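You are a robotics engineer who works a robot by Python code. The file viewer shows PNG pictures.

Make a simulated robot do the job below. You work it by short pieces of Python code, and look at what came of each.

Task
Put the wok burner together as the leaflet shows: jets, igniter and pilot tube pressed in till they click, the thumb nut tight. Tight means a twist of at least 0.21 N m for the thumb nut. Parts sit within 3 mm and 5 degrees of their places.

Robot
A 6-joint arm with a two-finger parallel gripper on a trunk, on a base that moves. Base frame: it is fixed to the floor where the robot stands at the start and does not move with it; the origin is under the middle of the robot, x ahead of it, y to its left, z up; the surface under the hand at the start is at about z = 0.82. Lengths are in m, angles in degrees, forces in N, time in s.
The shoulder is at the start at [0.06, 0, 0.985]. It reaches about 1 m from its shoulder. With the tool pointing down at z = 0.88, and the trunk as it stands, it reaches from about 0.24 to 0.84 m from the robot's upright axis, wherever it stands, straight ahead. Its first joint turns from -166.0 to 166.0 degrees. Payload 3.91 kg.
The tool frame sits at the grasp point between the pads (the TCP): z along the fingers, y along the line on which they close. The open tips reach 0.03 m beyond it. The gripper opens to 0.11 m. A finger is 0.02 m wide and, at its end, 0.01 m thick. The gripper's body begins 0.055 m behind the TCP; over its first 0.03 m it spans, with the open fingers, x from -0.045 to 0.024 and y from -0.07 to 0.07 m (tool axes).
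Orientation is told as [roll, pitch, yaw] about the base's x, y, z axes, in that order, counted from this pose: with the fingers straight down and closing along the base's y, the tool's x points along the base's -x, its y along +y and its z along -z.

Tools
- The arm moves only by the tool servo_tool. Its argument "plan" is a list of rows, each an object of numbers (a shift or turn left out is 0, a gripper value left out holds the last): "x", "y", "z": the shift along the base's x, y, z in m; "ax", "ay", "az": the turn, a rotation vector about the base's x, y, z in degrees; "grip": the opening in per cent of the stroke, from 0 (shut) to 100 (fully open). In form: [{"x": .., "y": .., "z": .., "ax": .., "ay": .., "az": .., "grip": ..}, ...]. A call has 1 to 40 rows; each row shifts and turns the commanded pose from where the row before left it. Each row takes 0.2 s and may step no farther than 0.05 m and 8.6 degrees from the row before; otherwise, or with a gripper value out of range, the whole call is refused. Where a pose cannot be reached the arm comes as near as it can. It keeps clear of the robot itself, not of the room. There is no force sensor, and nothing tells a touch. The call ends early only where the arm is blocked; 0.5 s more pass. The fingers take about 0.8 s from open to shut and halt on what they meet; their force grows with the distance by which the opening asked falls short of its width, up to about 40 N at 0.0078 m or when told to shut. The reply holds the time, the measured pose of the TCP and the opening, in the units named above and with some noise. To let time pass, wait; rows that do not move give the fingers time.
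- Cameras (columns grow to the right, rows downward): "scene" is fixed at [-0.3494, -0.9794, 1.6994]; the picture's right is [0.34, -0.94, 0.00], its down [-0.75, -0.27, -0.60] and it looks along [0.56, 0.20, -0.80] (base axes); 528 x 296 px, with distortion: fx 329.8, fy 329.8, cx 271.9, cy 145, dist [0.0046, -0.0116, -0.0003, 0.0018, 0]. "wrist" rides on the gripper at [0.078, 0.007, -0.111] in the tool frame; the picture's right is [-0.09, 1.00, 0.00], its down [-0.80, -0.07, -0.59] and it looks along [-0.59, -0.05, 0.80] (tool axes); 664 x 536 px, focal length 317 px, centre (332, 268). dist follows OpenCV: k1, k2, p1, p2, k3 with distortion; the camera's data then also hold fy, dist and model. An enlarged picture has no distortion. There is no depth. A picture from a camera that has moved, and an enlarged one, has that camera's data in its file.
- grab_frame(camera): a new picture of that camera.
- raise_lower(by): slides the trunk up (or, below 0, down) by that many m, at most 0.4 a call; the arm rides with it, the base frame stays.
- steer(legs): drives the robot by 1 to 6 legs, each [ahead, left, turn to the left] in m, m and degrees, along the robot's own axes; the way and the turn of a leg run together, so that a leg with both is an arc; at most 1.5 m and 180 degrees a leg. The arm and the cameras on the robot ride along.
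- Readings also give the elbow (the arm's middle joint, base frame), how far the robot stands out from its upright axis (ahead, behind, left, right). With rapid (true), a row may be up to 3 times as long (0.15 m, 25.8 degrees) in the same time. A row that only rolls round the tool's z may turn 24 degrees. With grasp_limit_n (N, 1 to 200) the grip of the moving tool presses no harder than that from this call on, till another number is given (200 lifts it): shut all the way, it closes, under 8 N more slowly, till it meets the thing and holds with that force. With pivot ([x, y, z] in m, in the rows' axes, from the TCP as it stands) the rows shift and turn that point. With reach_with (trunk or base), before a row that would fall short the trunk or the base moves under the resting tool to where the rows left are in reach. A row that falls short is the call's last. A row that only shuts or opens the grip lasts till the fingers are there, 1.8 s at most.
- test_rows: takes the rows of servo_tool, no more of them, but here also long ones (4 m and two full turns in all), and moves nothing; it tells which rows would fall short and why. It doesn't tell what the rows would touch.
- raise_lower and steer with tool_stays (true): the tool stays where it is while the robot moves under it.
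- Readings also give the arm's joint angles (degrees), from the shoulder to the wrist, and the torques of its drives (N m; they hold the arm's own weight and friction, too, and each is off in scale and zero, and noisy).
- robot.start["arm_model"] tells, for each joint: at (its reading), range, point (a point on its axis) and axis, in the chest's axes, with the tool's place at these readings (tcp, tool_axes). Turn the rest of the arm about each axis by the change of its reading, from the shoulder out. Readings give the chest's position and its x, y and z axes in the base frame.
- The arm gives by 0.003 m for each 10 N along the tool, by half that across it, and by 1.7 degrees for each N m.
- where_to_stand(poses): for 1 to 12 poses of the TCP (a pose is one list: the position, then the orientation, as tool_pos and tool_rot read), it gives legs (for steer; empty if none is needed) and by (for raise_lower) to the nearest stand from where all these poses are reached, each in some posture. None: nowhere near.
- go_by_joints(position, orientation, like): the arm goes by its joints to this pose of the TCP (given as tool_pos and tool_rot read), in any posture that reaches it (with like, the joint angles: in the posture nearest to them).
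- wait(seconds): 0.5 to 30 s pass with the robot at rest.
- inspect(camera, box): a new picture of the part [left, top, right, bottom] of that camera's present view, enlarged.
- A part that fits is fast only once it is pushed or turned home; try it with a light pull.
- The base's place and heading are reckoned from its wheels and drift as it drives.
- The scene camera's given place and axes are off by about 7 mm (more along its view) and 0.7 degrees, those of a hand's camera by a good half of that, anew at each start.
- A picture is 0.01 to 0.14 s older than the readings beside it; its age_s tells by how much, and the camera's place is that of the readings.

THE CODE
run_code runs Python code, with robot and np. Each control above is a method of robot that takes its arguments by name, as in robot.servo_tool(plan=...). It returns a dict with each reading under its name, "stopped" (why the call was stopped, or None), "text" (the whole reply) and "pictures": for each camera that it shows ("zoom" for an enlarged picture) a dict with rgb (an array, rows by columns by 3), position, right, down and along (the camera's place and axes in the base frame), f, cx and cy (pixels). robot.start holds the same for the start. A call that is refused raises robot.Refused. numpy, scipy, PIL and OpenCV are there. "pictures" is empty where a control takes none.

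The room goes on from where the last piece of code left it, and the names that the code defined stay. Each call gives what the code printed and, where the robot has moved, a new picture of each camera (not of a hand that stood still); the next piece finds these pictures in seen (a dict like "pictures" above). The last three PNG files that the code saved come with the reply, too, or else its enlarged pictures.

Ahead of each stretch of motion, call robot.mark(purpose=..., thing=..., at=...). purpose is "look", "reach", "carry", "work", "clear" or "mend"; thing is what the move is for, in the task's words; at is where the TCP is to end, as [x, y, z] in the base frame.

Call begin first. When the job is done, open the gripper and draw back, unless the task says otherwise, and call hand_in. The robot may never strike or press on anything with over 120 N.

Request:
begin()

```text
The code runs in /workdir/runs/start0.
clock: 0.0
tool_pos: [-0.0058, -0.5987, 1.1603]
tool_rot: [0.0, 0.0, -0.1]
opening: 0.1097
joint angles: [90.2, 39.2, 0.0, 40.4, 0.0, 100.4, -90.2]
joint torques: [0.03, -23.21, -0.36, -9.26, -0.72, -0.03, -0.06]
elbow: [0.0557, -0.2309, 1.3498]
trunk travel left (down, up): [-0.4, 0.14]
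robot x, y, heading: [0.003, 0.0018, -0.2]
stands out: [0.28, 0.28, 0.28, 0.668]
chest position: [0.0001, -0.0016, 0.9853]
chest axes: [[1.0, 0.0, 0.0006], [0.0, 1.0, 0.0021], [-0.0006, -0.0021, 1.0]]
at 0 s; pictures: scene, wrist
```

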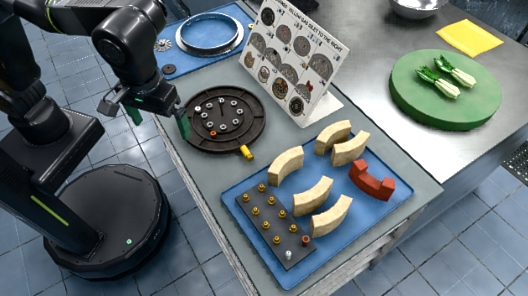

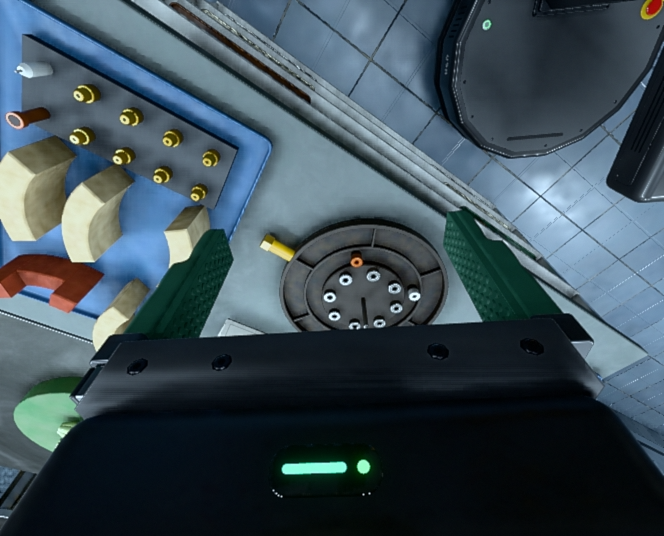

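```python
import json
from PIL import Image
print({k:v for k,v in robot.start.items() if k not in('pictures',)})
for k,p in robot.start['pictures'].items():
    print(k,{a:b for a,b in p.items() if a!='rgb'})
def save(img,name,s=1):
    im=Image.fromarray(img)
    if s!=1: im=im.resize((int(im.width*s),int(im.height*s)),Image.LANCZOS)
    im.save(name)
r=robot.inspect(camera='scene',box=[235,0,350,130])
print(r['text'])
print({a:b for a,b in r['pictures']['zoom'].items() if a!='rgb'}, r['pictures']['zoom']['rgb'].shape)
```

```text
{'stopped': None, 'text': 'clock: 0.0\ntool_pos: [-0.0058, -0.5987, 1.1603]\ntool_rot: [0.0, 0.0, -0.1]\nopening: 0.1097\njoint angles: [90.2, 39.2, 0.0, 40.4, 0.0, 100.4, -90.2]\njoint torques: [0.03, -23.21, -0.36, -9.26, -0.72, -0.03, -0.06]\nelbow: [0.0557, -0.2309, 1.3498]\ntrunk travel left (down, up): [-0.4, 0.14]\nrobot x, y, heading: [0.003, 0.0018, -0.2]\nstands out: [0.28, 0.28, 0.28, 0.668]\nchest position: [0.0001, -0.0016, 0.9853]\nchest axes: [[1.0, 0.0, 0.0006], [0.0, 1.0, 0.0021], [-0.0006, -0.0021, 1.0]]', 'clock': 0.0, 'tool_pos': [-0.0058, -0.5987, 1.1603], 'tool_rot': [0.0, 0.0, -0.1], 'opening': 0.1097, 'joint angles': [90.2, 39.2, 0.0, 40.4, 0.0, 100.4, -90.2], 'joint torques': [0.03, -23.21, -0.36, -9.26, -0.72, -0.03, -0.06], 'elbow': [0.0557, -0.2309, 1.3498], 'trunk travel left (down, up)': [-0.4, 0.14], 'robot x, y, heading': [0.003, 0.0018, -0.2], 'stands out': [0.28, 0.28, 0.28, 0.668], 'chest position': [0.0001, -0.0016, 0.9853], 'chest axes': [[1.0, 0.0, 0.0006], [0.0, 1.0, 0.0021], [-0.0006, -0.0021, 1.0]], 'arm_model': {'at': [90.18, 39.17, 0.0, 40.37, 0.0, 100.39, -90.18], 'range': [[-164.0, 164.0], [-84.0, 118.0], [0.0, 0.0], [2.0, 152.0], [-164.0, 164.0], [-115.0, 115.0], [-172.0, 172.0]], 'point': [[0.0605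, 0.0017, -0.1799], [0.0606, 0.002, 0.0001], [0.0604, -0.0793, 0.1003], [0.0601, -0.2301, 0.3655], [0.0597, -0.3525, 0.3375], [-0.0061, -0.5929, 0.3824], [-0.0062, -0.5932, 0.3124]], 'axis': [[-0.0006, -0.0021, -1.0], [1.0, -0.0031, -0.0006], [0.0, 0.0, 0.0], [1.0, -0.0031, -0.0006], [-0.003, -0.983, 0.1835], [1.0, -0.0032, -0.0007], [-0.0007, -0.0031, -1.0]], 'slides': [False, False, False, False, False, False, False], 'tcp': [-0.0063, -0.5936, 0.1774], 'tool_axes': [[-1.0, 0.0001, 0.0007], [0.0001, 1.0, -0.0031], [-0.0007, -0.0031, -1.0]]}}
scene {'position': array([-0.3494, -0.9794,  1.6994]), 'right': array([ 0.3422, -0.9396,  0.    ]), 'down': array([-0.7539, -0.2746, -0.5968]), 'along': array([ 0.5608,  0.2042, -0.8024]), 'f': 329.8, 'cx': 271.9, 'cy': 145.0, 'fy': 329.8, 'dist': array([ 0.0046, -0.0116, -0.0003,  0.0018,  0.    ]), 'model': 'radial', 'age_s': 0.096}
wrist {'position': array([-0.0847, -0.5908,  1.2708]), 'right': array([8.800e-02, 9.961e-01, 7.000e-04]), 'down': array([ 0.8012, -0.0713,  0.5941]), 'along': array([ 0.5919, -0.0518, -0.8043]), 'f': 316.7, 'cx': 332.0, 'cy': 268.0, 'age_s': 0.081}
2.28 times; it has an f, cx and cy of its own
{'position': array([-0.3494, -0.9794,  1.6994]), 'right': array([ 0.3422, -0.9396,  0.    ]), 'down': array([-0.7539, -0.2746, -0.5968]), 'along': array([ 0.5608,  0.2042, -0.8024]), 'f': 751.9, 'cx': 217.1, 'cy': 330.3, 'age_s': 0.096} (296, 528, 3)
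at 0 s; pictures: 002_zoom.png
```

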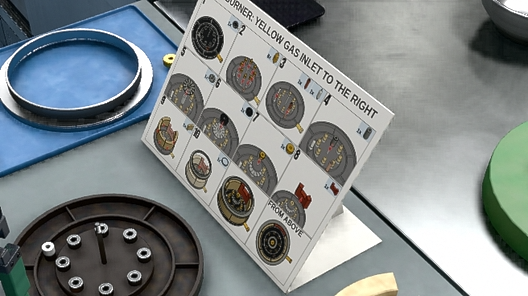

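```python
def zoom(cam,box):
    r=robot.inspect(camera=cam,box=box)
    return r['pictures']['zoom']
ims=[]
for i,b in enumerate([[245,-2,333,48],[235,35,323,85],[255,72,343,122]]):
    b=[max(v,0) for v in b]
    z=zoom('scene',b)
    save(z['rgb'],f'a{i}.png',2.2)
```

```text
at 0 s; pictures: a0.png, a1.png, a2.png
```

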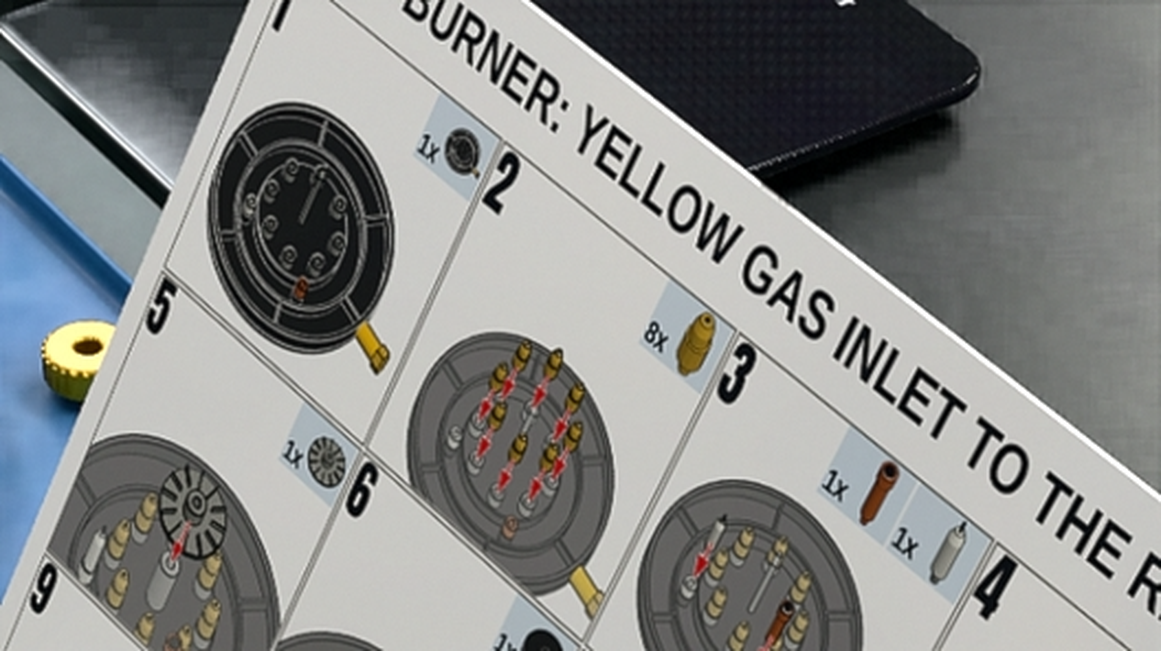

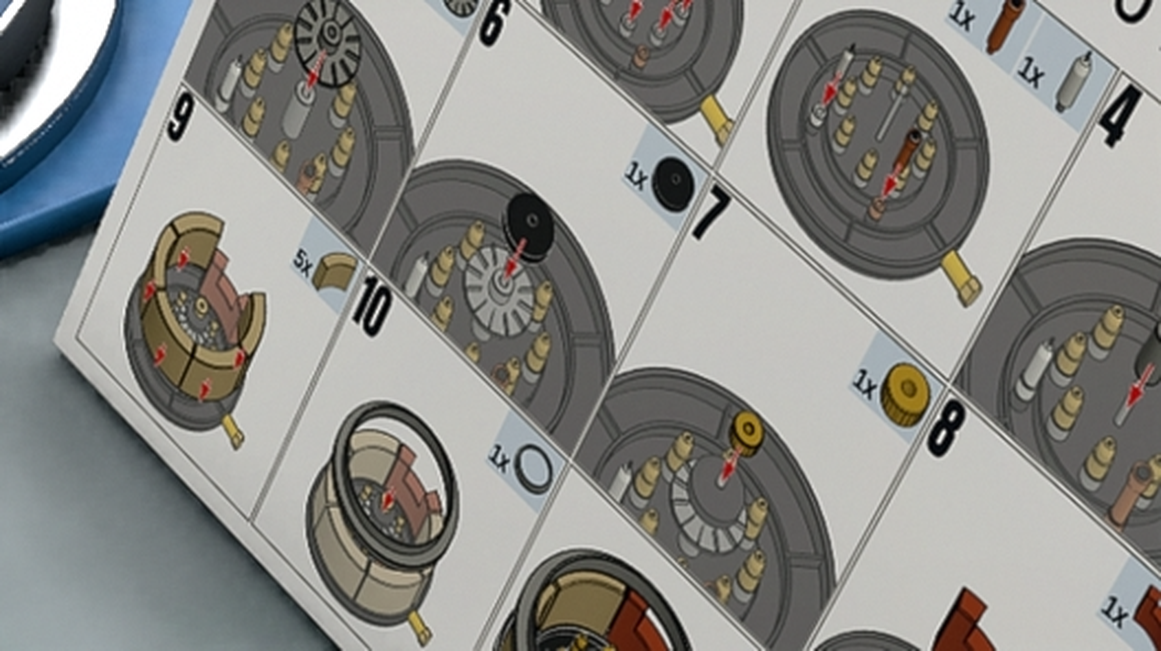

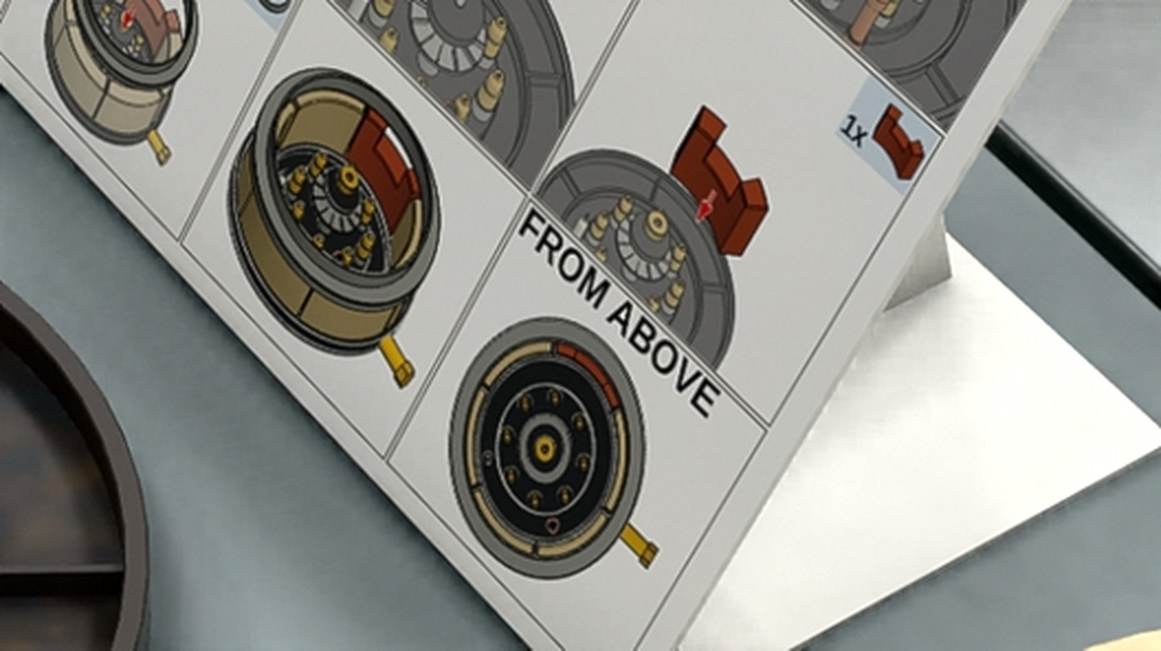

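```python
import cv2
def mosaic(cam,box,S=6):
    W,H=(528,296) if cam=='scene' else (664,536)
    w,h=W/S,H/S
    x0,y0,x1,y1=box
    nx=int(np.ceil((x1-x0-w)/(w*0.9)))+1 if x1-x0>w else 1
    ny=int(np.ceil((y1-y0-h)/(h*0.9)))+1 if y1-y0>h else 1
    base=(robot.start['pictures'][cam])
    F=base['f']*S; CX=(base['cx']-x0)*S; CY=(base['cy']-y0)*S
    out=np.zeros((int((y1-y0)*S),int((x1-x0)*S),3),np.uint8)
    for xx in np.linspace(x0,max(x0,x1-w),nx):
        for yy in np.linspace(y0,max(y0,y1-h),ny):
            z=zoom(cam,[float(xx),float(yy),float(xx+w),float(yy+h)])
            s=F/z['f']
            M=np.array([[s,0,CX-s*z['cx']],[0,s,CY-s*z['cy']]])
            im=cv2.warpAffine(z['rgb'],M,(out.shape[1],out.shape[0]),flags=cv2.INTER_CUBIC)
            m=cv2.warpAffine(np.ones(z['rgb'].shape[:2],np.uint8)*255,M,(out.shape[1],out.shape[0]))
            m=cv2.erode(m,np.ones((3,3),np.uint8))>250
            out[m]=im[m]
    d=dict(z); d.update(rgb=out,f=F,cx=CX,cy=CY)
    return d
SC=mosaic('scene',[140,0,450,296])
save(SC['rgb'],'sc.png')
print(SC['rgb'].shape,SC['f'],SC['cx'],SC['cy'])
```

```text
(1776, 1860, 3) 1978.8000000000002 791.3999999999999 870.0
at 0 s; pictures: sc.png
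```

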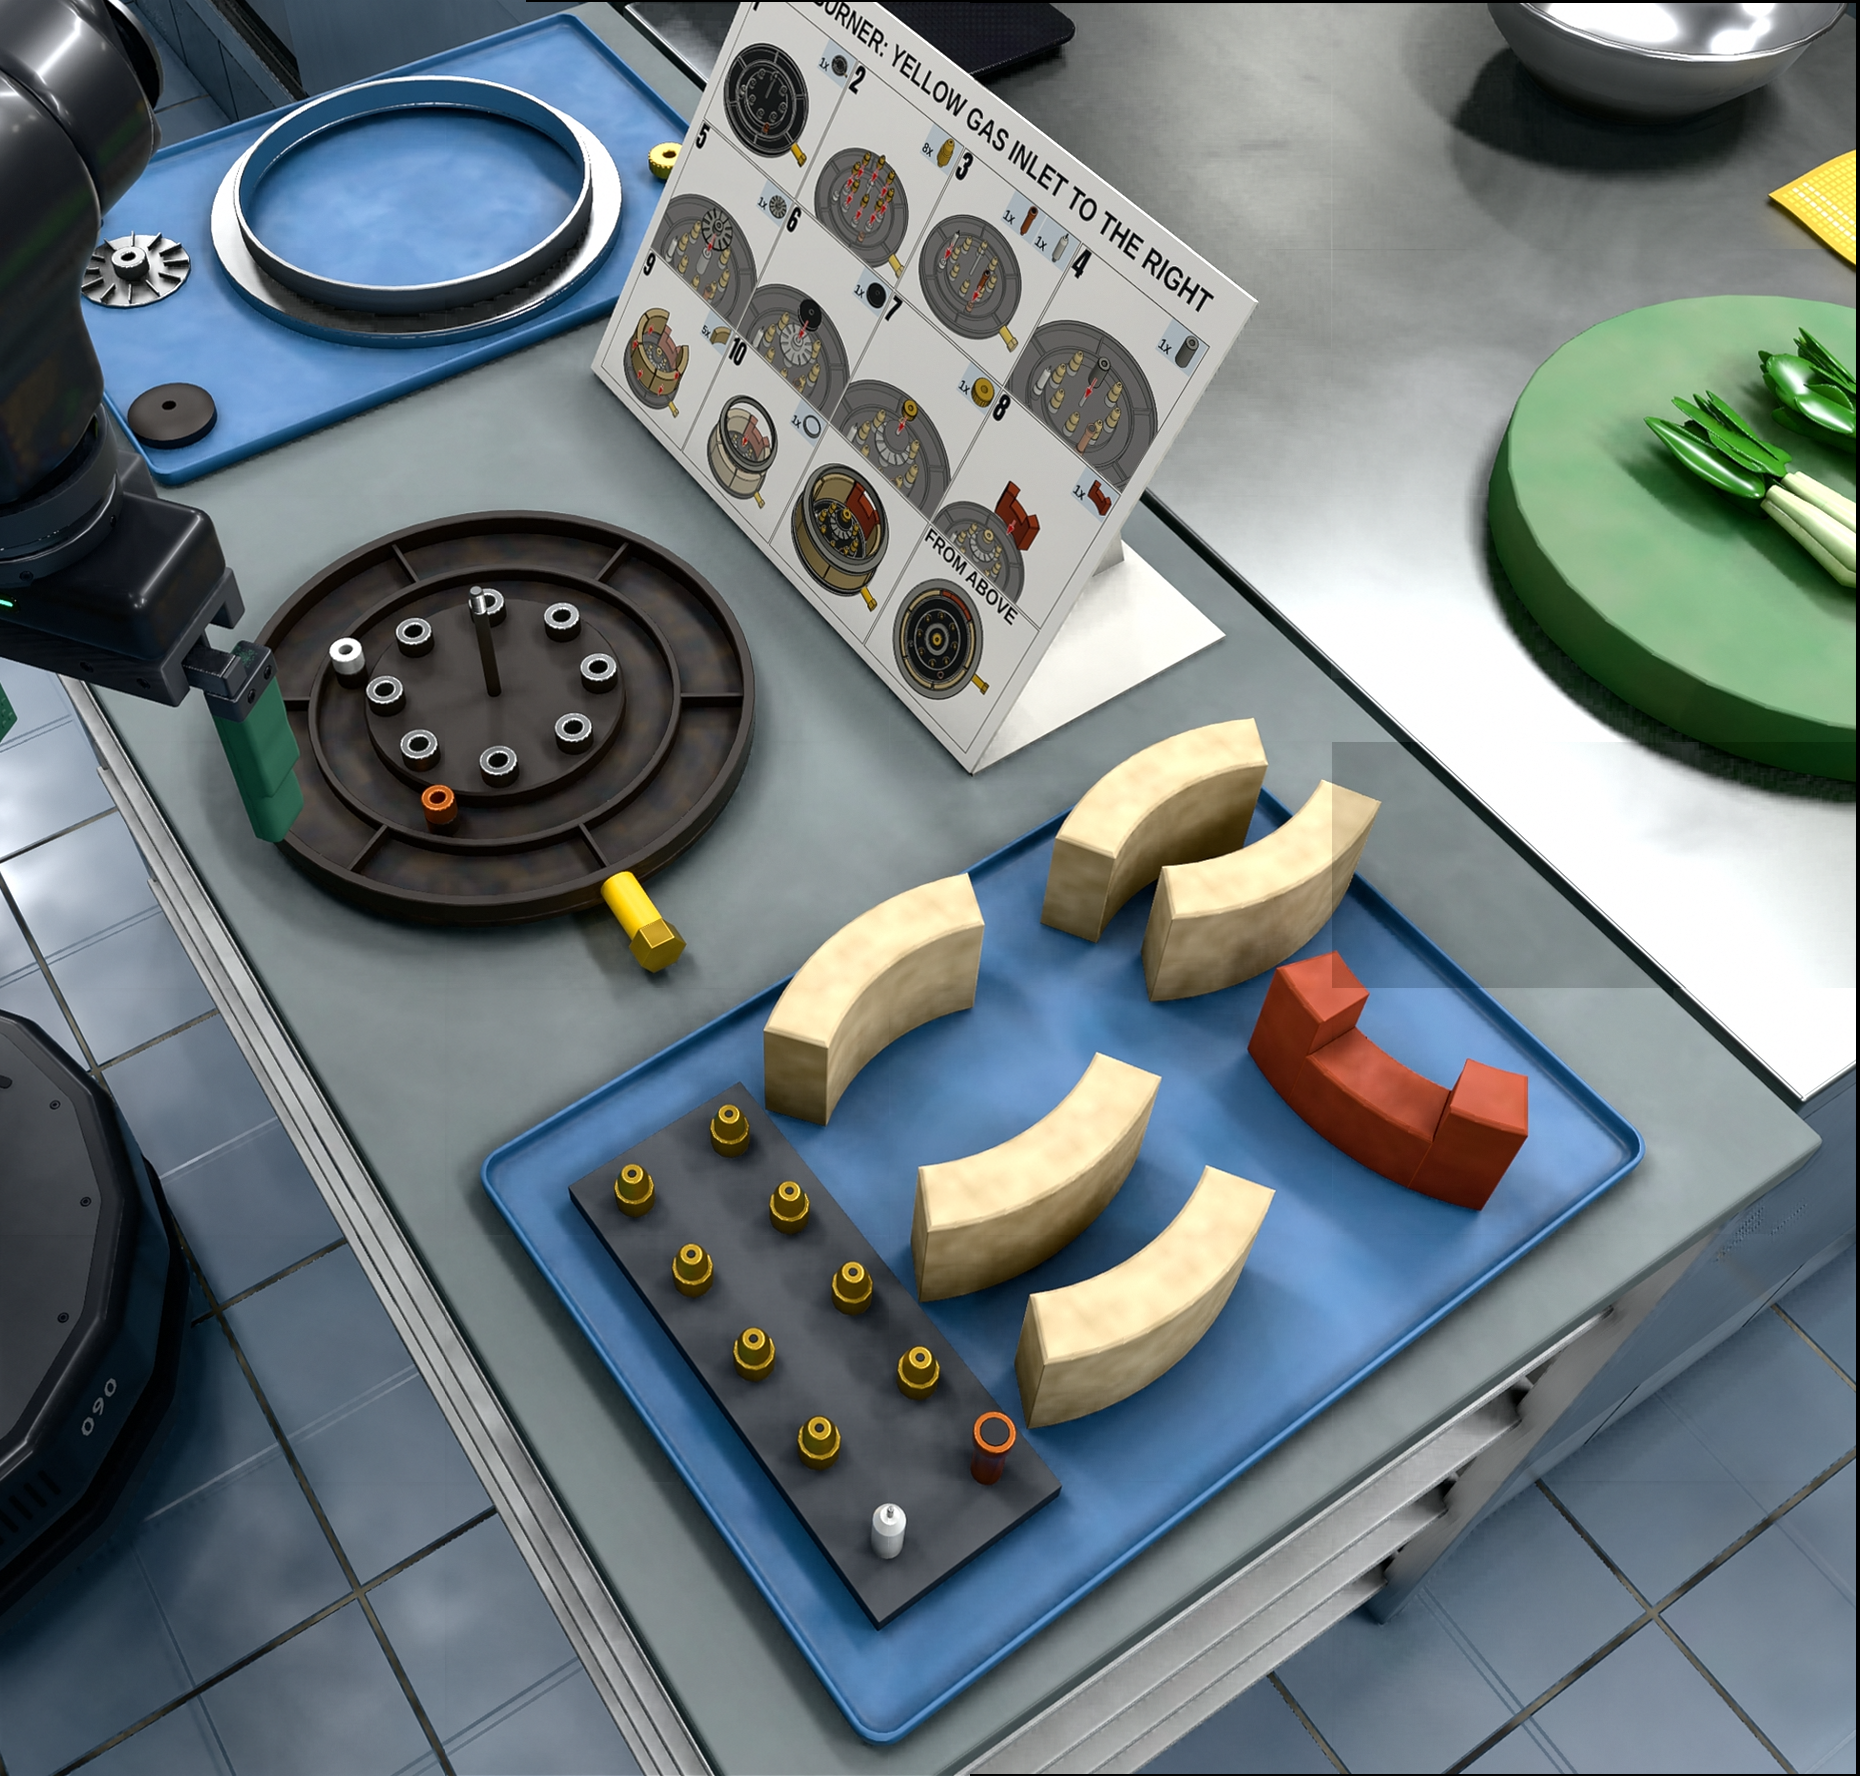

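```python
def inter(a,b,c,d):
    l1=np.cross([*a,1],[*b,1]); l2=np.cross([*c,1],[*d,1]); p=np.cross(l1,l2); return p[:2]/p[2]
TL=inter((591,372),(741,2),(1258,300),(879,2))
print(TL)
src=np.float32([TL,(1258,300),(973,773),(591,372)])
Wd,Hd=2000,1500
Hm=cv2.getPerspectiveTransform(src,np.float32([(0,0),(Wd,0),(Wd,Hd),(0,Hd)]))
lf=cv2.warpPerspective(SC['rgb'],Hm,(Wd,Hd),flags=cv2.INTER_CUBIC)
save(lf,'leaf.png')
WR0=mosaic('wrist',[0,0,664,400],S=4)
save(WR0['rgb'],'wr0.png')
```

```text
[774.35640513 -80.27913264]
at 0 s; pictures: leaf.png
```

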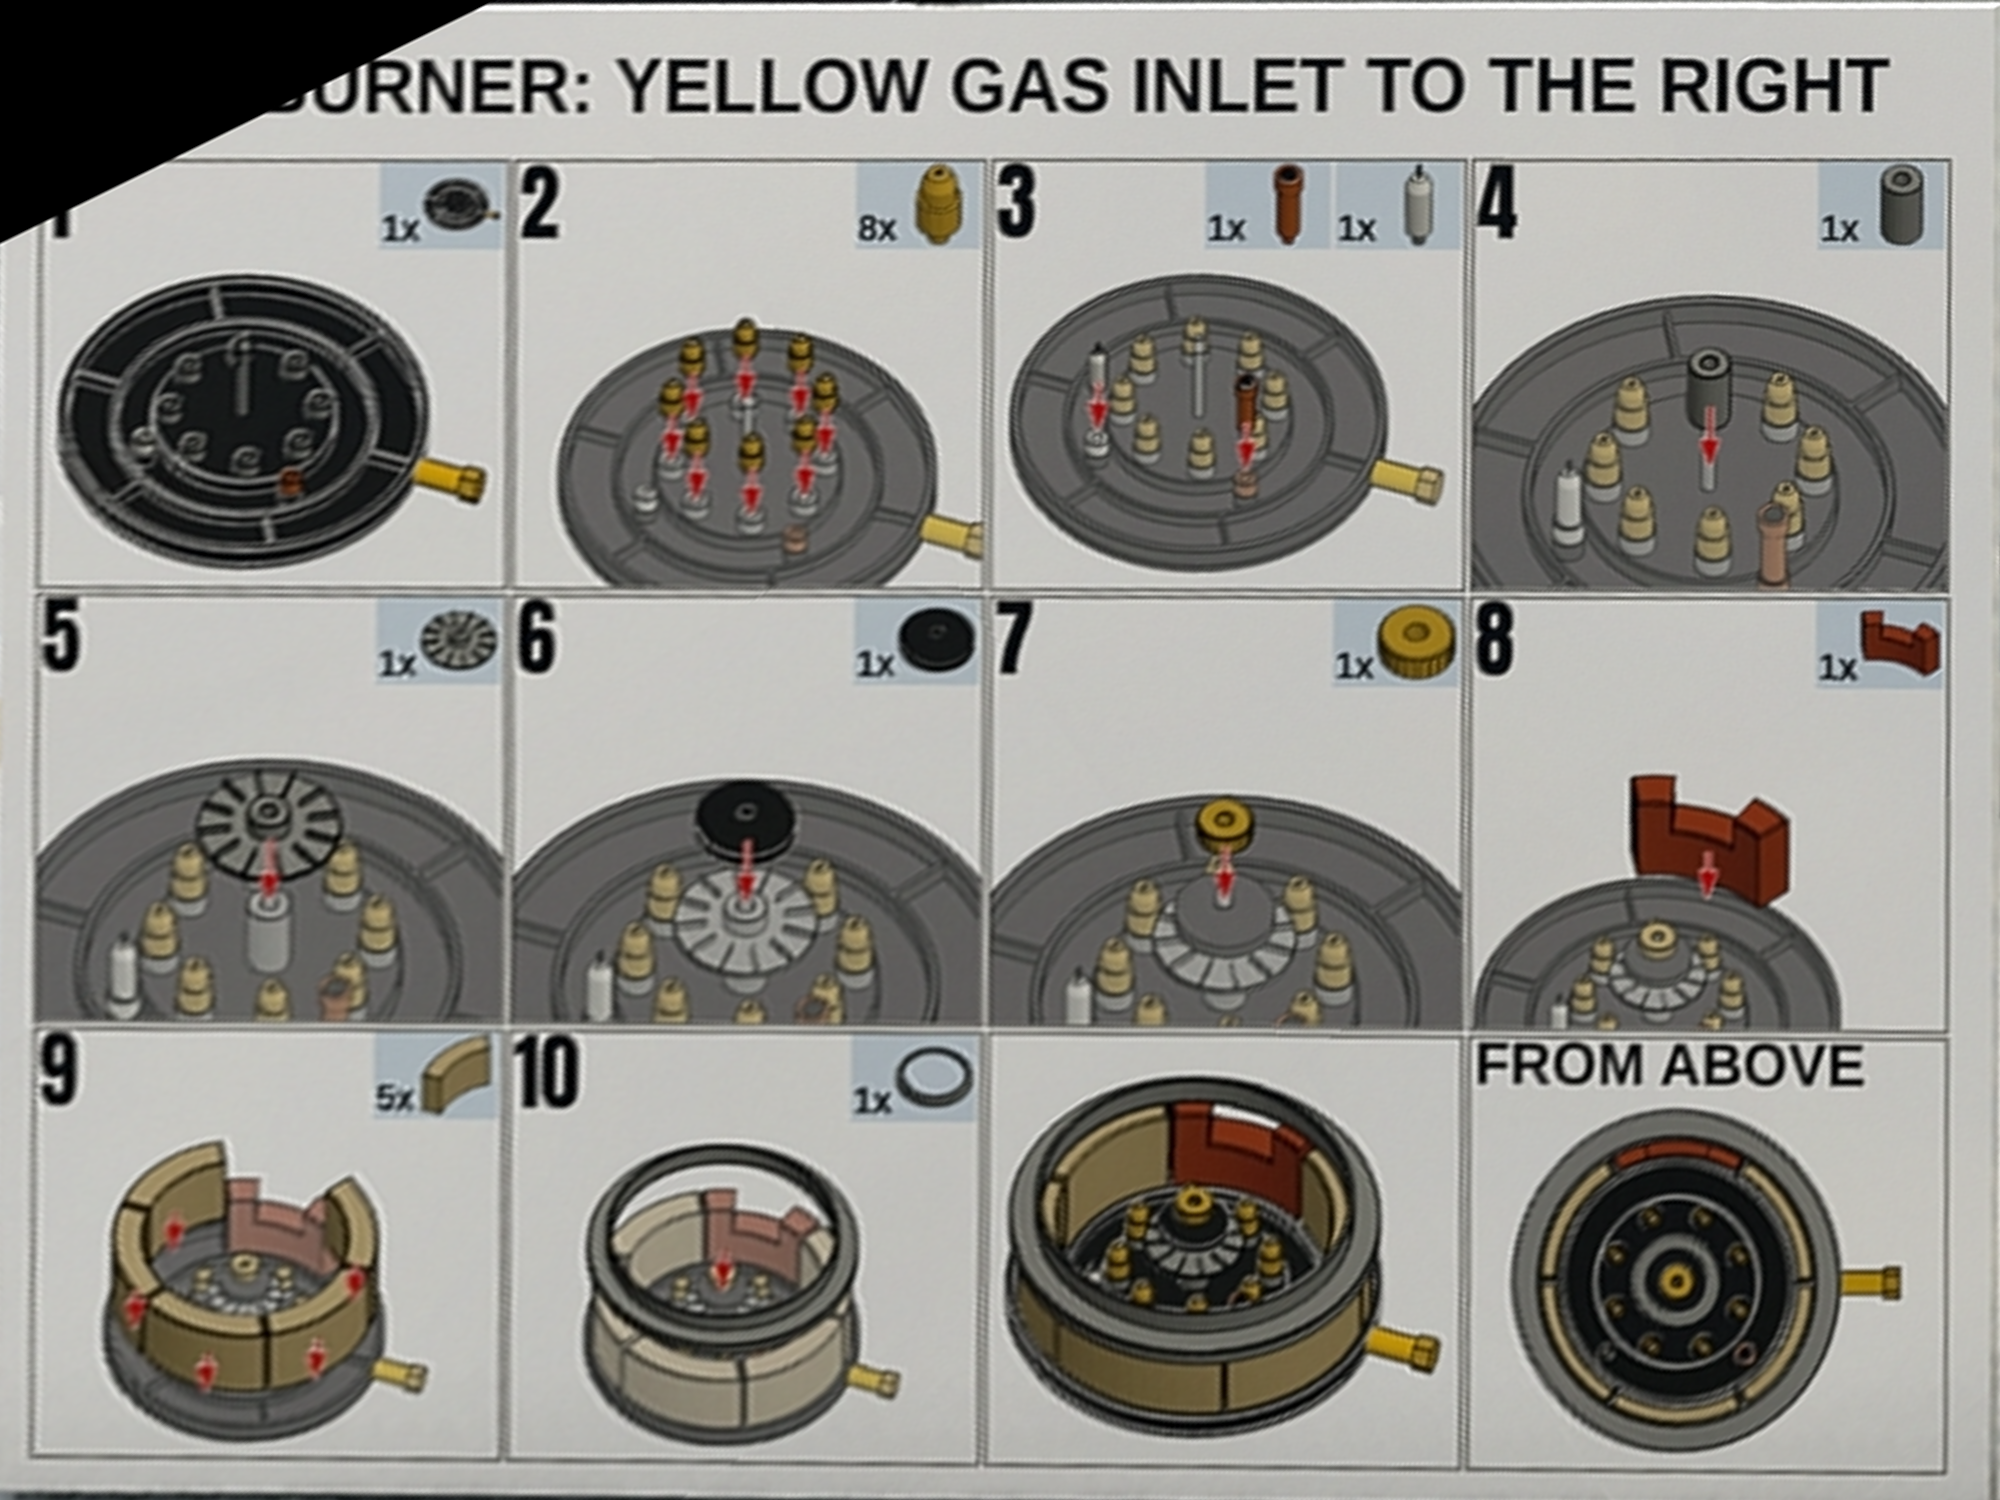

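View /workdir/runs/start0/wr0.png

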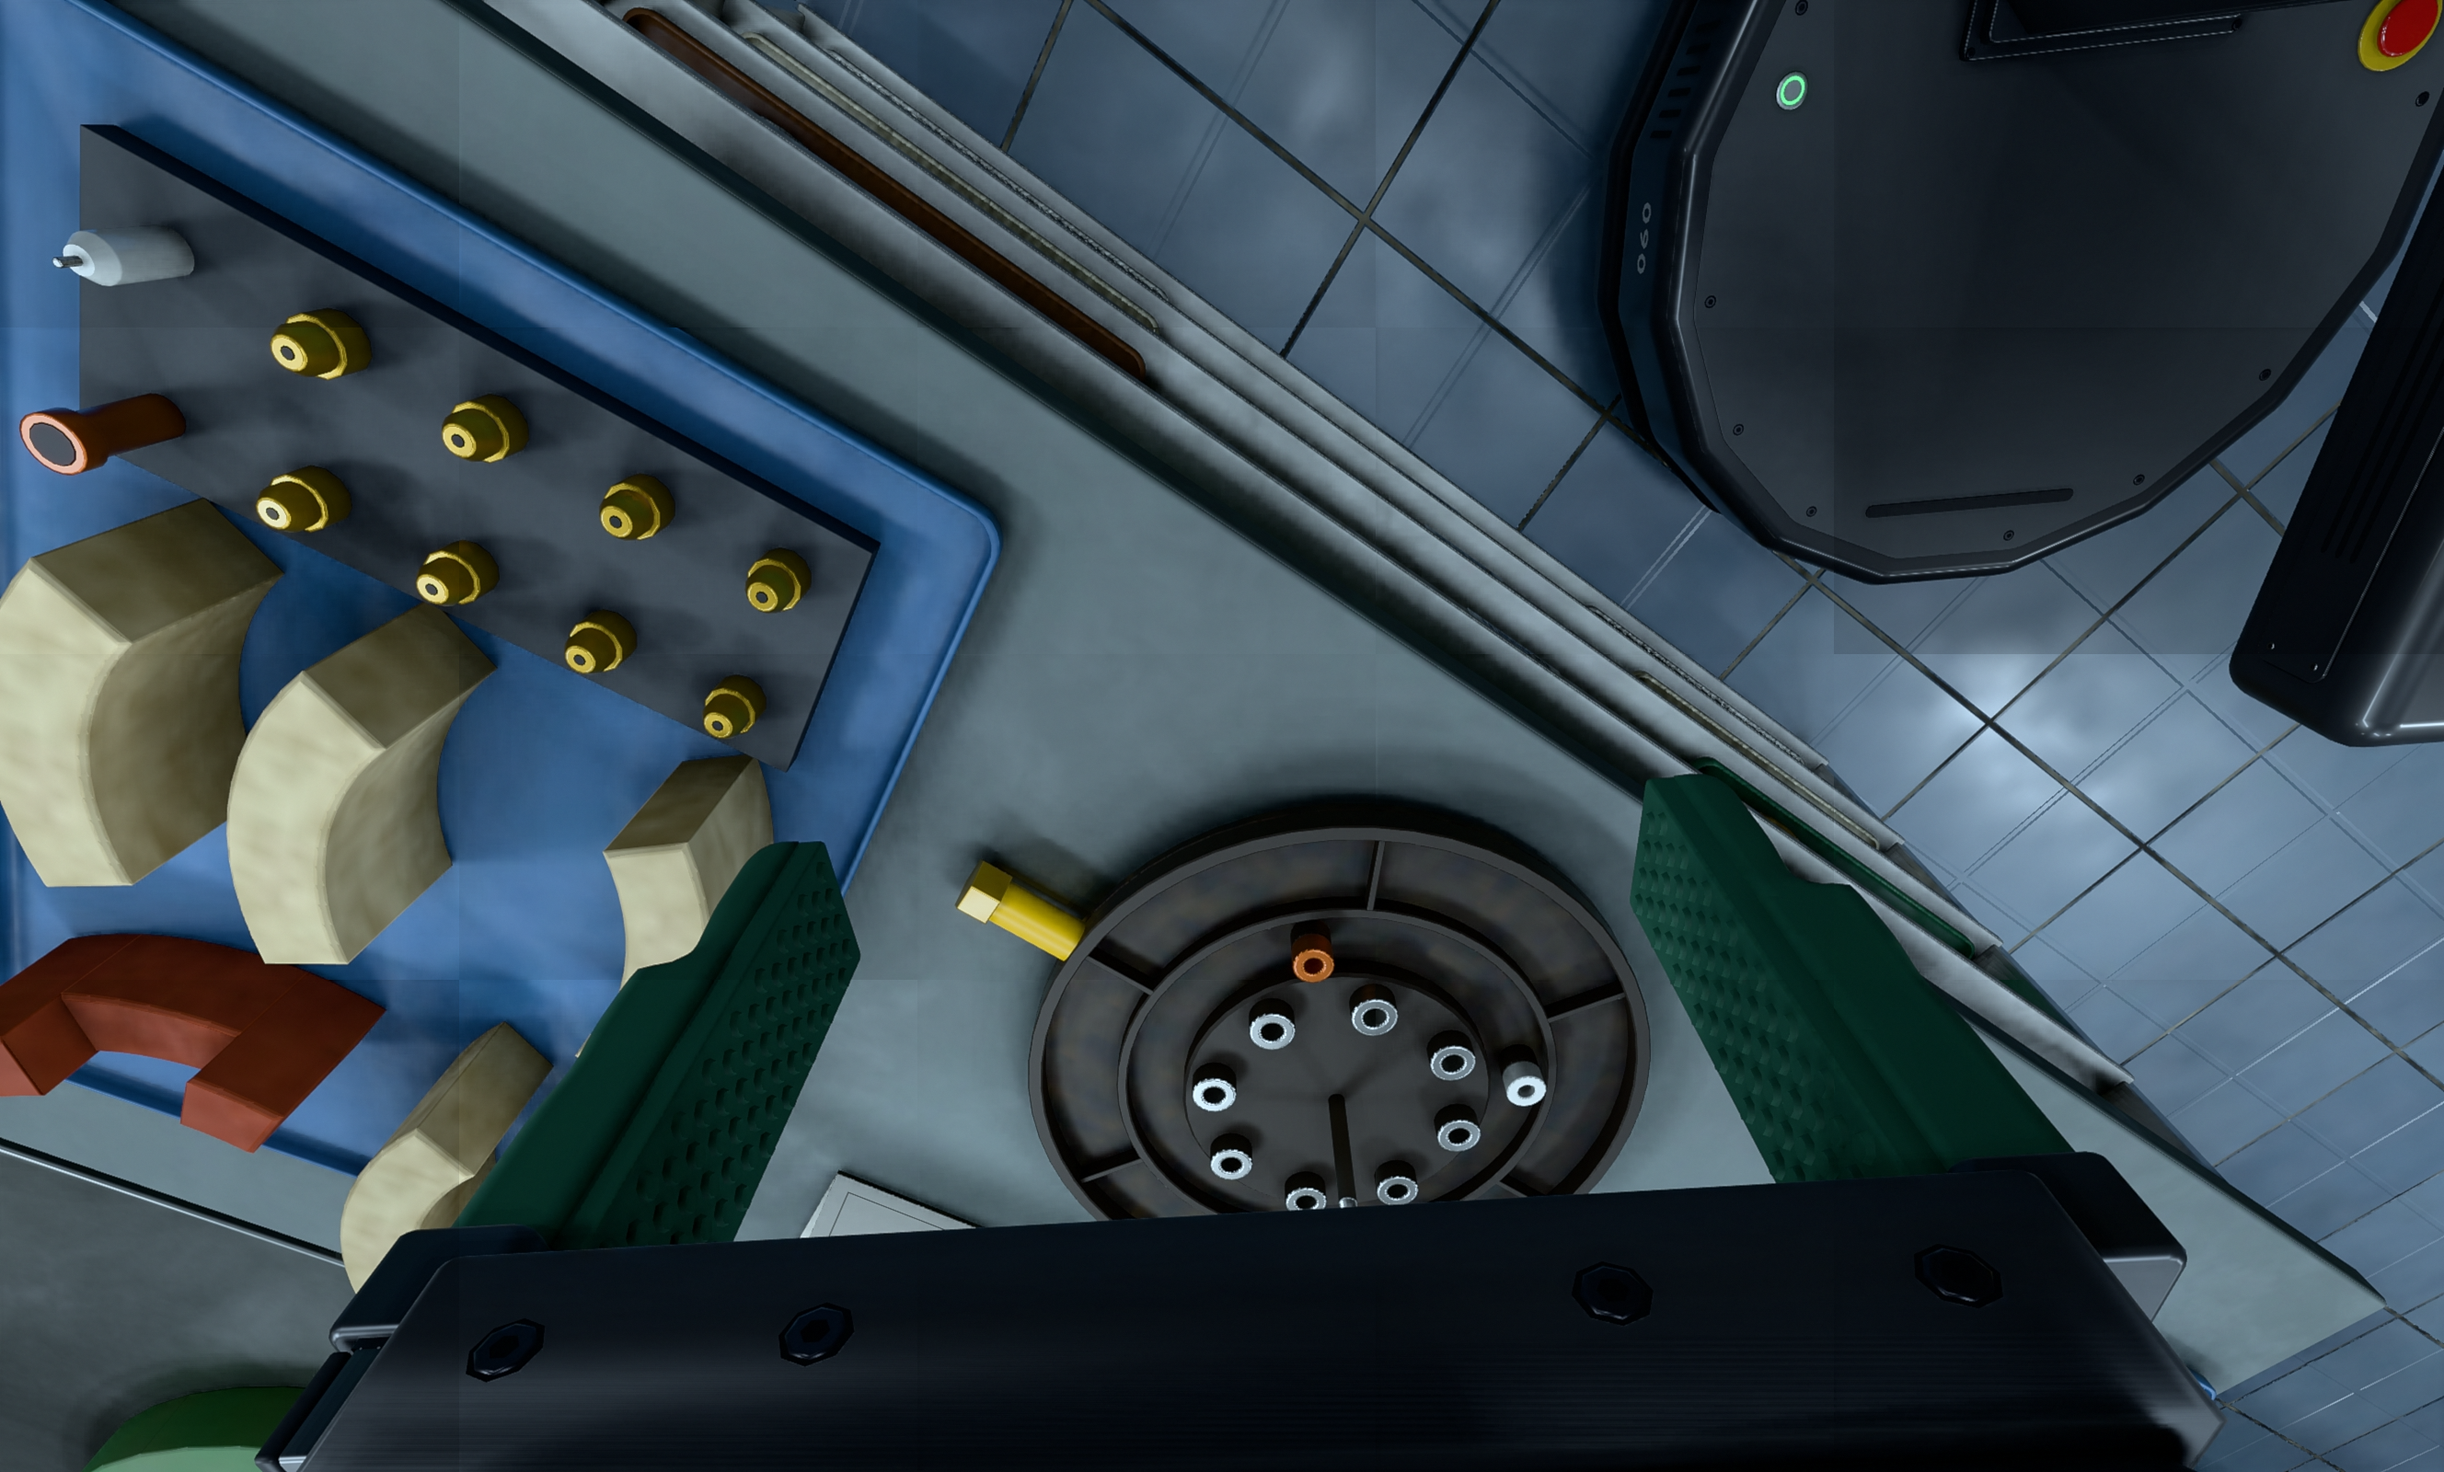

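```python
from scipy.spatial.transform import Rotation as Rot
from scipy.optimize import least_squares
np.set_printoptions(precision=4,suppress=True,linewidth=160)
def ray(c,u,v):
    d=np.array(c['along'])+(u-c['cx'])/c['f']*np.array(c['right'])+(v-c['cy'])/c['f']*np.array(c['down'])
    return np.array(c['position']),d/np.linalg.norm(d)
def proj(c,P):
    d=np.atleast_2d(P)-c['position']
    z=d@c['along']
    o=np.stack([c['cx']+c['f']*(d@c['right'])/z,c['cy']+c['f']*(d@c['down'])/z],-1)
    return o[0] if np.ndim(P)==1 else o
def onz(c,u,v,z):
    o,d=ray(c,u,v); return o+d*(z-o[2])/d[2]
def tri(obs):
    A=np.zeros((3,3));b=np.zeros(3);rs=[]
    for c,u,v in obs:
        o,d=ray(c,u,v);M=np.eye(3)-np.outer(d,d);A+=M;b+=M@o;rs.append((o,M))
    P=np.linalg.solve(A,b)
    return P,[float(np.linalg.norm(M@(P-o))) for o,M in rs]
k=2656/2464
pairs={'pilot_s':((437,797),(1323,973)),'ign_s':((346,649),(1538,1098)),
's1':((498,760),(1282,1039)),'s2':((419,743),(1385,1025)),'s3':((384,689),(1464,1071)),'s4':((414,631),(1470,1144)),'s5':((487,601),(1408,1199)),'s6':((562,615),(1316,1211)),'s7':((598,666),(1241,1173)),'s8':((574,726),(1224,1103)),
'j1':((632,1174),(768,602)),'j2':((729,1114),(723,731)),'j3':((691,1254),(623,526)),'j4':((789,1191),(585,664)),'j5':((753,1338),(460,444)),'j6':((853,1272),(435,594)),'j7':((819,1427),(290,356)),'j8':((920,1357),(274,517)),
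'pilot':((995,1432),(52,448)),'ign':((891,1507),(59,264)),'studbase':((494,692),(1347,1108)),
'blk1':((570,1189),(880,558)),'blk2':((739,1081),(793,778)),'blk3':((878,1621),(81,126))}
for n,(a,b) in pairs.items():
    P,e=tri([(SC,*a),(WR0,b[0]*k,b[1]*k)])
    print(n,P,np.round(e[0]*2000,1))
```

```text
pilot_s [ 0.2018 -0.5776  0.8772] 7.3
ign_s [ 0.2806 -0.4832  0.8764] 8.9
s1 [ 0.2375 -0.5964  0.8747] 8.0
s2 [ 0.2324 -0.552   0.8766] 8.1
s3 [ 0.26   -0.5175  0.878 ] 8.2
s4 [ 0.307  -0.5125  0.8756] 8.6
s5 [ 0.344  -0.5406  0.8734] 9.6
s6 [ 0.3485 -0.5857  0.8735] 9.6
s7 [ 0.3191 -0.6205  0.8736] 9.5
s8 [ 0.2747 -0.6248  0.8727] 9.1
j1 [ 0.0333 -0.7592  0.8727] 6.1
j2 [ 0.078  -0.7905  0.8726] 7.2
j3 [ 0.0057 -0.7995  0.8706] 6.5
j4 [ 0.0499 -0.8309  0.8713] 7.5
j5 [-0.023  -0.8404  0.8715] 6.6
j6 [ 0.022  -0.8719  0.8706] 7.4
j7 [-0.0509 -0.8812  0.8699] 7.0
j8 [-0.0063 -0.9126  0.8701] 7.9
pilot [-0.0346 -0.9538  0.888 ] 7.8
ign [-0.079  -0.9221  0.8852] 8.2
studbase [ 0.2897 -0.5687  0.8641] 7.9
blk1 [ 0.0295 -0.7266  0.8439] 5.3
blk2 [ 0.1103 -0.7826  0.8467] 7.7
blk3 [-0.1114 -0.929   0.8416] 7.1
at 0 s; pictures: none, as the robot has not moved
```

```python
e1=onz(SC,250,985,0.82);e2=onz(SC,745,1765,0.82)
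print('edge',e1,e2)
e3=onz(WR0,470*k,10*k,0.82);e4=onz(WR0,1640*k,780*k,0.82)
print('edge wrist',e3,e4, onz(WR0,2400*k,1310*k,0.82))
U=(e4-e3)[:2];U/=np.linalg.norm(U);N=np.array([U[1],-U[0]])
print(U,N,np.degrees(np.arctan2(N[1],N[0])))
def nu(P): return np.array([P[:2]@N,P[:2]@U,P[2]])
print('edge n',nu(e1),nu(e2),nu(e3),nu(e4))
L={'stud':(494,692,0.864),'nut':(667,153,0.835),'disc':(128,255,0.845),'cap':(169,405,0.835),'ring':(415,185,0.86),
'b1':(860,935,0.90),'b2':(1148,775,0.90),'b3':(1280,870,0.90),'b4':(1055,1160,0.9),'b5':(1168,1282,0.9),'red':(1385,1095,0.875),
'leafBL':(591,372,0.82),'leafBR':(973,773,0.82),'j1':(632,1174,0.872),'j8':(920,1357,0.872),'pilot':(995,1432,0.888),'corner':(1820,1140,0.82),'inlet':(655,950,0.84)}
for n,(u,v,z) in L.items():
    P=onz(SC,u,v,z);print(n,P,nu(P))
for z in (1.0,1.02,1.04,1.06): print(z,nu(onz(SC,1258,300,z)))
```

```text
edge [ 0.0954 -0.5116  0.82  ] [-0.1757 -0.8957  0.82  ]
edge wrist [-0.1319 -0.8116  0.82  ] [ 0.1506 -0.4391  0.82  ] [0.5413 0.0524 0.82  ]
[0.6042 0.7968] [ 0.7968 -0.6042] -37.17311720103603
edge n [ 0.3851 -0.35    0.82  ] [ 0.4012 -0.8199  0.82  ] [ 0.3853 -0.7264  0.82  ] [ 0.3853 -0.2589  0.82  ]
stud [ 0.2946 -0.5664  0.864 ] [ 0.577  -0.2733  0.864 ]
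nut [ 0.8487 -0.4444  0.835 ] [0.9448 0.1587 0.835 ]
disc [ 0.5929 -0.1421  0.845 ] [0.5583 0.245  0.845 ]
cap [ 0.4734 -0.2428  0.835 ] [0.5239 0.0926 0.835 ]
ring [ 0.7167 -0.306   0.86  ] [0.7559 0.1892 0.86  ]
b1 [ 0.1834 -0.8213  0.9   ] [ 0.6424 -0.5436  0.9   ]
b2 [ 0.3311 -0.9297  0.9   ] [ 0.8256 -0.5408  0.9   ]
b3 [ 0.2935 -1.0071  0.9   ] [ 0.8424 -0.6251  0.9   ]
b4 [ 0.0961 -0.9446  0.9   ] [ 0.6473 -0.6946  0.9   ]
b5 [ 0.0552 -1.0068  0.9   ] [ 0.6523 -0.7689  0.9   ]
red [ 0.1979 -1.0825  0.875 ] [ 0.8118 -0.743   0.875 ]
leafBL [ 0.6159 -0.4826  0.82  ] [ 0.7823 -0.0124  0.82  ]
leafBR [ 0.3662 -0.8299  0.82  ] [ 0.7933 -0.44    0.82  ]
j1 [ 0.0369 -0.7594  0.872 ] [ 0.4883 -0.5828  0.872 ]
j8 [-0.0029 -0.9135  0.872 ] [ 0.5496 -0.7297  0.872 ]
pilot [-0.0306 -0.9547  0.888 ] [ 0.5525 -0.7792  0.888 ]
corner [ 0.2832 -1.2995  0.82  ] [ 1.0108 -0.8643  0.82  ]
inlet [ 0.1775 -0.7113  0.84  ] [ 0.5712 -0.4595  0.84  ]
1.0 [ 1.031  -0.3614  1.    ]
1.02 [ 1.0104 -0.3794  1.02  ]
1.04 [ 0.9899 -0.3975  1.04  ]
1.06 [ 0.9694 -0.4155  1.06  ]
at 0 s; pictures: none, as the robot has not moved
```

```python
import time
def W(n,u,z): return np.array([*(n*N+u*U),z])
poses=[[*W(0.488,-0.583,0.88),0,0,-37],[*W(0.5525,-0.779,0.9),0,0,-37],[*W(0.577,-0.273,0.92),0,0,-37]]
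print(robot.where_to_stand(poses=[list(map(float,p)) for p in poses])['text'])
poses+= [[*W(0.812,-0.743,0.88),0,0,-37],[*W(0.8424,-0.625,0.9),0,0,-37]]
print(robot.where_to_stand(poses=[list(map(float,p)) for p in poses])['text'])
print(robot.where_to_stand(poses=[list(map(float,[*W(0.945,0.159,0.86),0,0,-37]))])['text'])
t=time.time();z=zoom('wrist',[300,200,410,289]);print(time.time()-t,z['rgb'].shape,z['f'],z['cx'],z['cy'],z['position'],z['along'])
r=robot.grab_frame(camera='wrist');print(r['text']);print(r.keys())
```

```text
legs: [[-0.225, -0.375, 0.0]]
by: 0.0
legs: [[-0.225, -0.45, 0.0]]
by: 0.1
legs: [[0.9, 0.15, 0.0]]
by: 0.0
1.0185518264770508 (536, 664, 3) 1907.3 193.5 409.5 [-0.0847 -0.5908  1.2708] [ 0.5919 -0.0518 -0.8043]
taken
dict_keys(['stopped', 'text', 'taken', 'pictures'])
at 0 s; pictures: scene, wrist, 057_zoom.png
```

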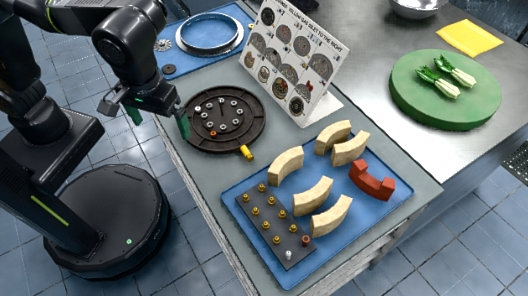

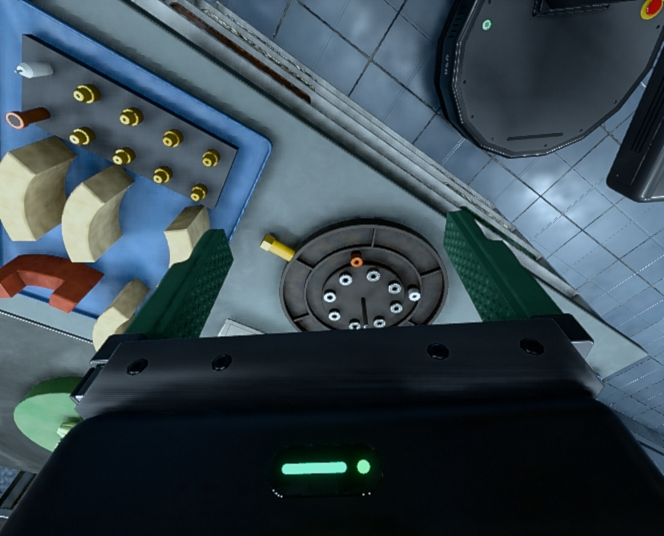

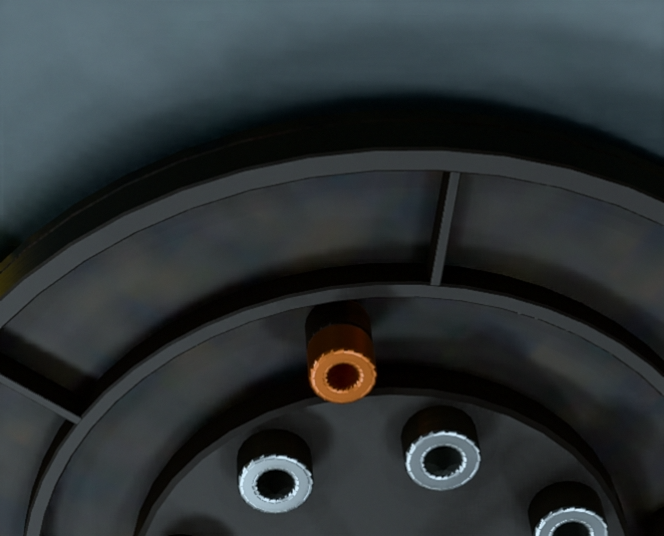

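```python
ST=dict(robot.start)
LOG=[]
def upd(r):
    global ST
    ST={**ST,**{k:v for k,v in r.items() if k!='pictures'}}
    LOG.append({k:v for k,v in r.items() if k not in('pictures','text')})
    return r
def brief(r=None):
    r=r or ST
    print('t',r['clock'],'pos',r['tool_pos'],'rot',r['tool_rot'],'open',r['opening'],'stop',r.get('stopped'))
    print('  q',r['joint angles'],'tau',r['joint torques'],'base',r['robot x, y, heading'],'chest',r['chest position'])
def leg_to(x,y,h):
    x0,y0,h0=ST['robot x, y, heading']
    th=np.radians(h-h0);c,s=np.cos(np.radians(h0)),np.sin(np.radians(h0))
    d=np.array([[c,s],[-s,c]])@np.array([x-x0,y-y0])
    if abs(th)>1e-6:
        V=np.array([[np.sin(th),-(1-np.cos(th))],[1-np.cos(th),np.sin(th)]])/th
        d=np.linalg.solve(V,d)
    return [float(d[0]),float(d[1]),float(h-h0)]
T=W(0.035,-0.44,0)
leg=leg_to(T[0],T[1],-37);print(T,leg)
robot.mark(purpose='reach',thing='jets',at=ST['tool_pos'])
r=upd(robot.steer(legs=[leg],tool_stays=True));print(r['text'])
```

```text
[-0.238  -0.3717  0.    ] [-0.11113895897556202, -0.43839132191360747, -36.8]
clock: 6.5
tool_pos: [-0.0093, -0.5948, 1.1585]
tool_rot: [-0.1, 0.0, 0.1]
opening: 0.1097
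joint angles: [39.1, -1.0, 0.0, 90.9, -0.1, 90.0, -63.9]
joint torques: [0.54, -6.17, -0.51, -8.86, -0.71, -0.01, -0.1]
elbow: [-0.1095, -0.2404, 1.4135]
trunk travel left (down, up): [-0.4, 0.14]
robot x, y, heading: [-0.1325, -0.2696, -24.7]
stands out: [0.34, 0.28, 0.28, 0.311]
chest position: [-0.1374, -0.2692, 0.9854]
chest axes: [[0.9078, -0.4193, 0.0003], [0.4193, 0.9078, 0.0006], [-0.0006, -0.0004, 1.0]]
cut short: leg 1
at 7 s; pictures: scene, wrist
```

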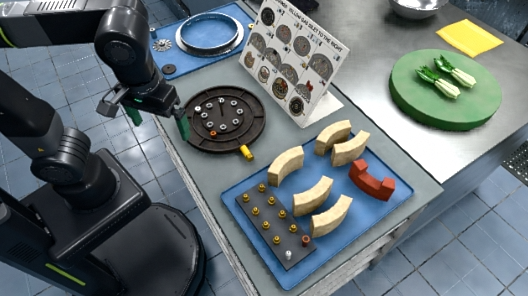

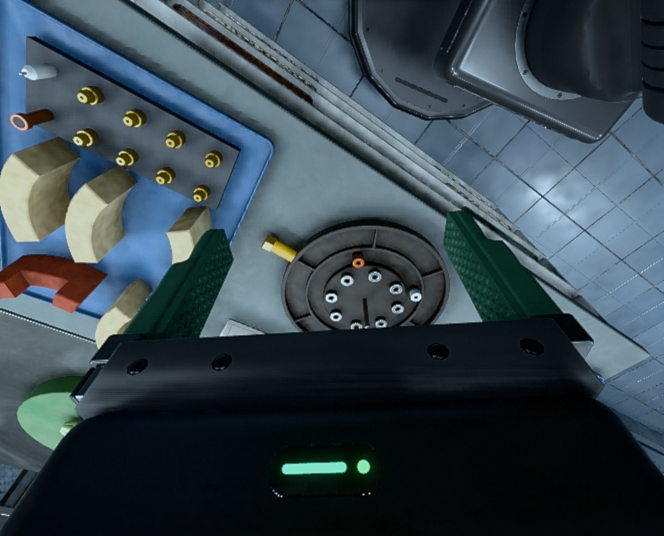

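```python
SC2=mosaic('scene',[135,0,275,90])
save(SC2['rgb'],'a0.png',1.6)
def zoom_at(cam,c,P,S=6):
    W_,H_=(528,296) if cam=='scene' else (664,536)
    u,v=proj(c,np.array(P,float))
    w,h=W_/S,H_/S
    x0=float(np.clip(u-w/2,0,W_-w));y0=float(np.clip(v-h/2,0,H_-h))
    return zoom(cam,[x0,y0,x0+w,y0+h])
cw=seen['wrist']
z=zoom_at('wrist',cw,[-0.03,-0.88,0.86]);save(z['rgb'],'a1.png',1.6)
z=zoom_at('wrist',cw,[0.29,-0.57,0.87]);save(z['rgb'],'a2.png',1.6)
```

```text
at 7 s; pictures: a0.png, a1.png, a2.png
```

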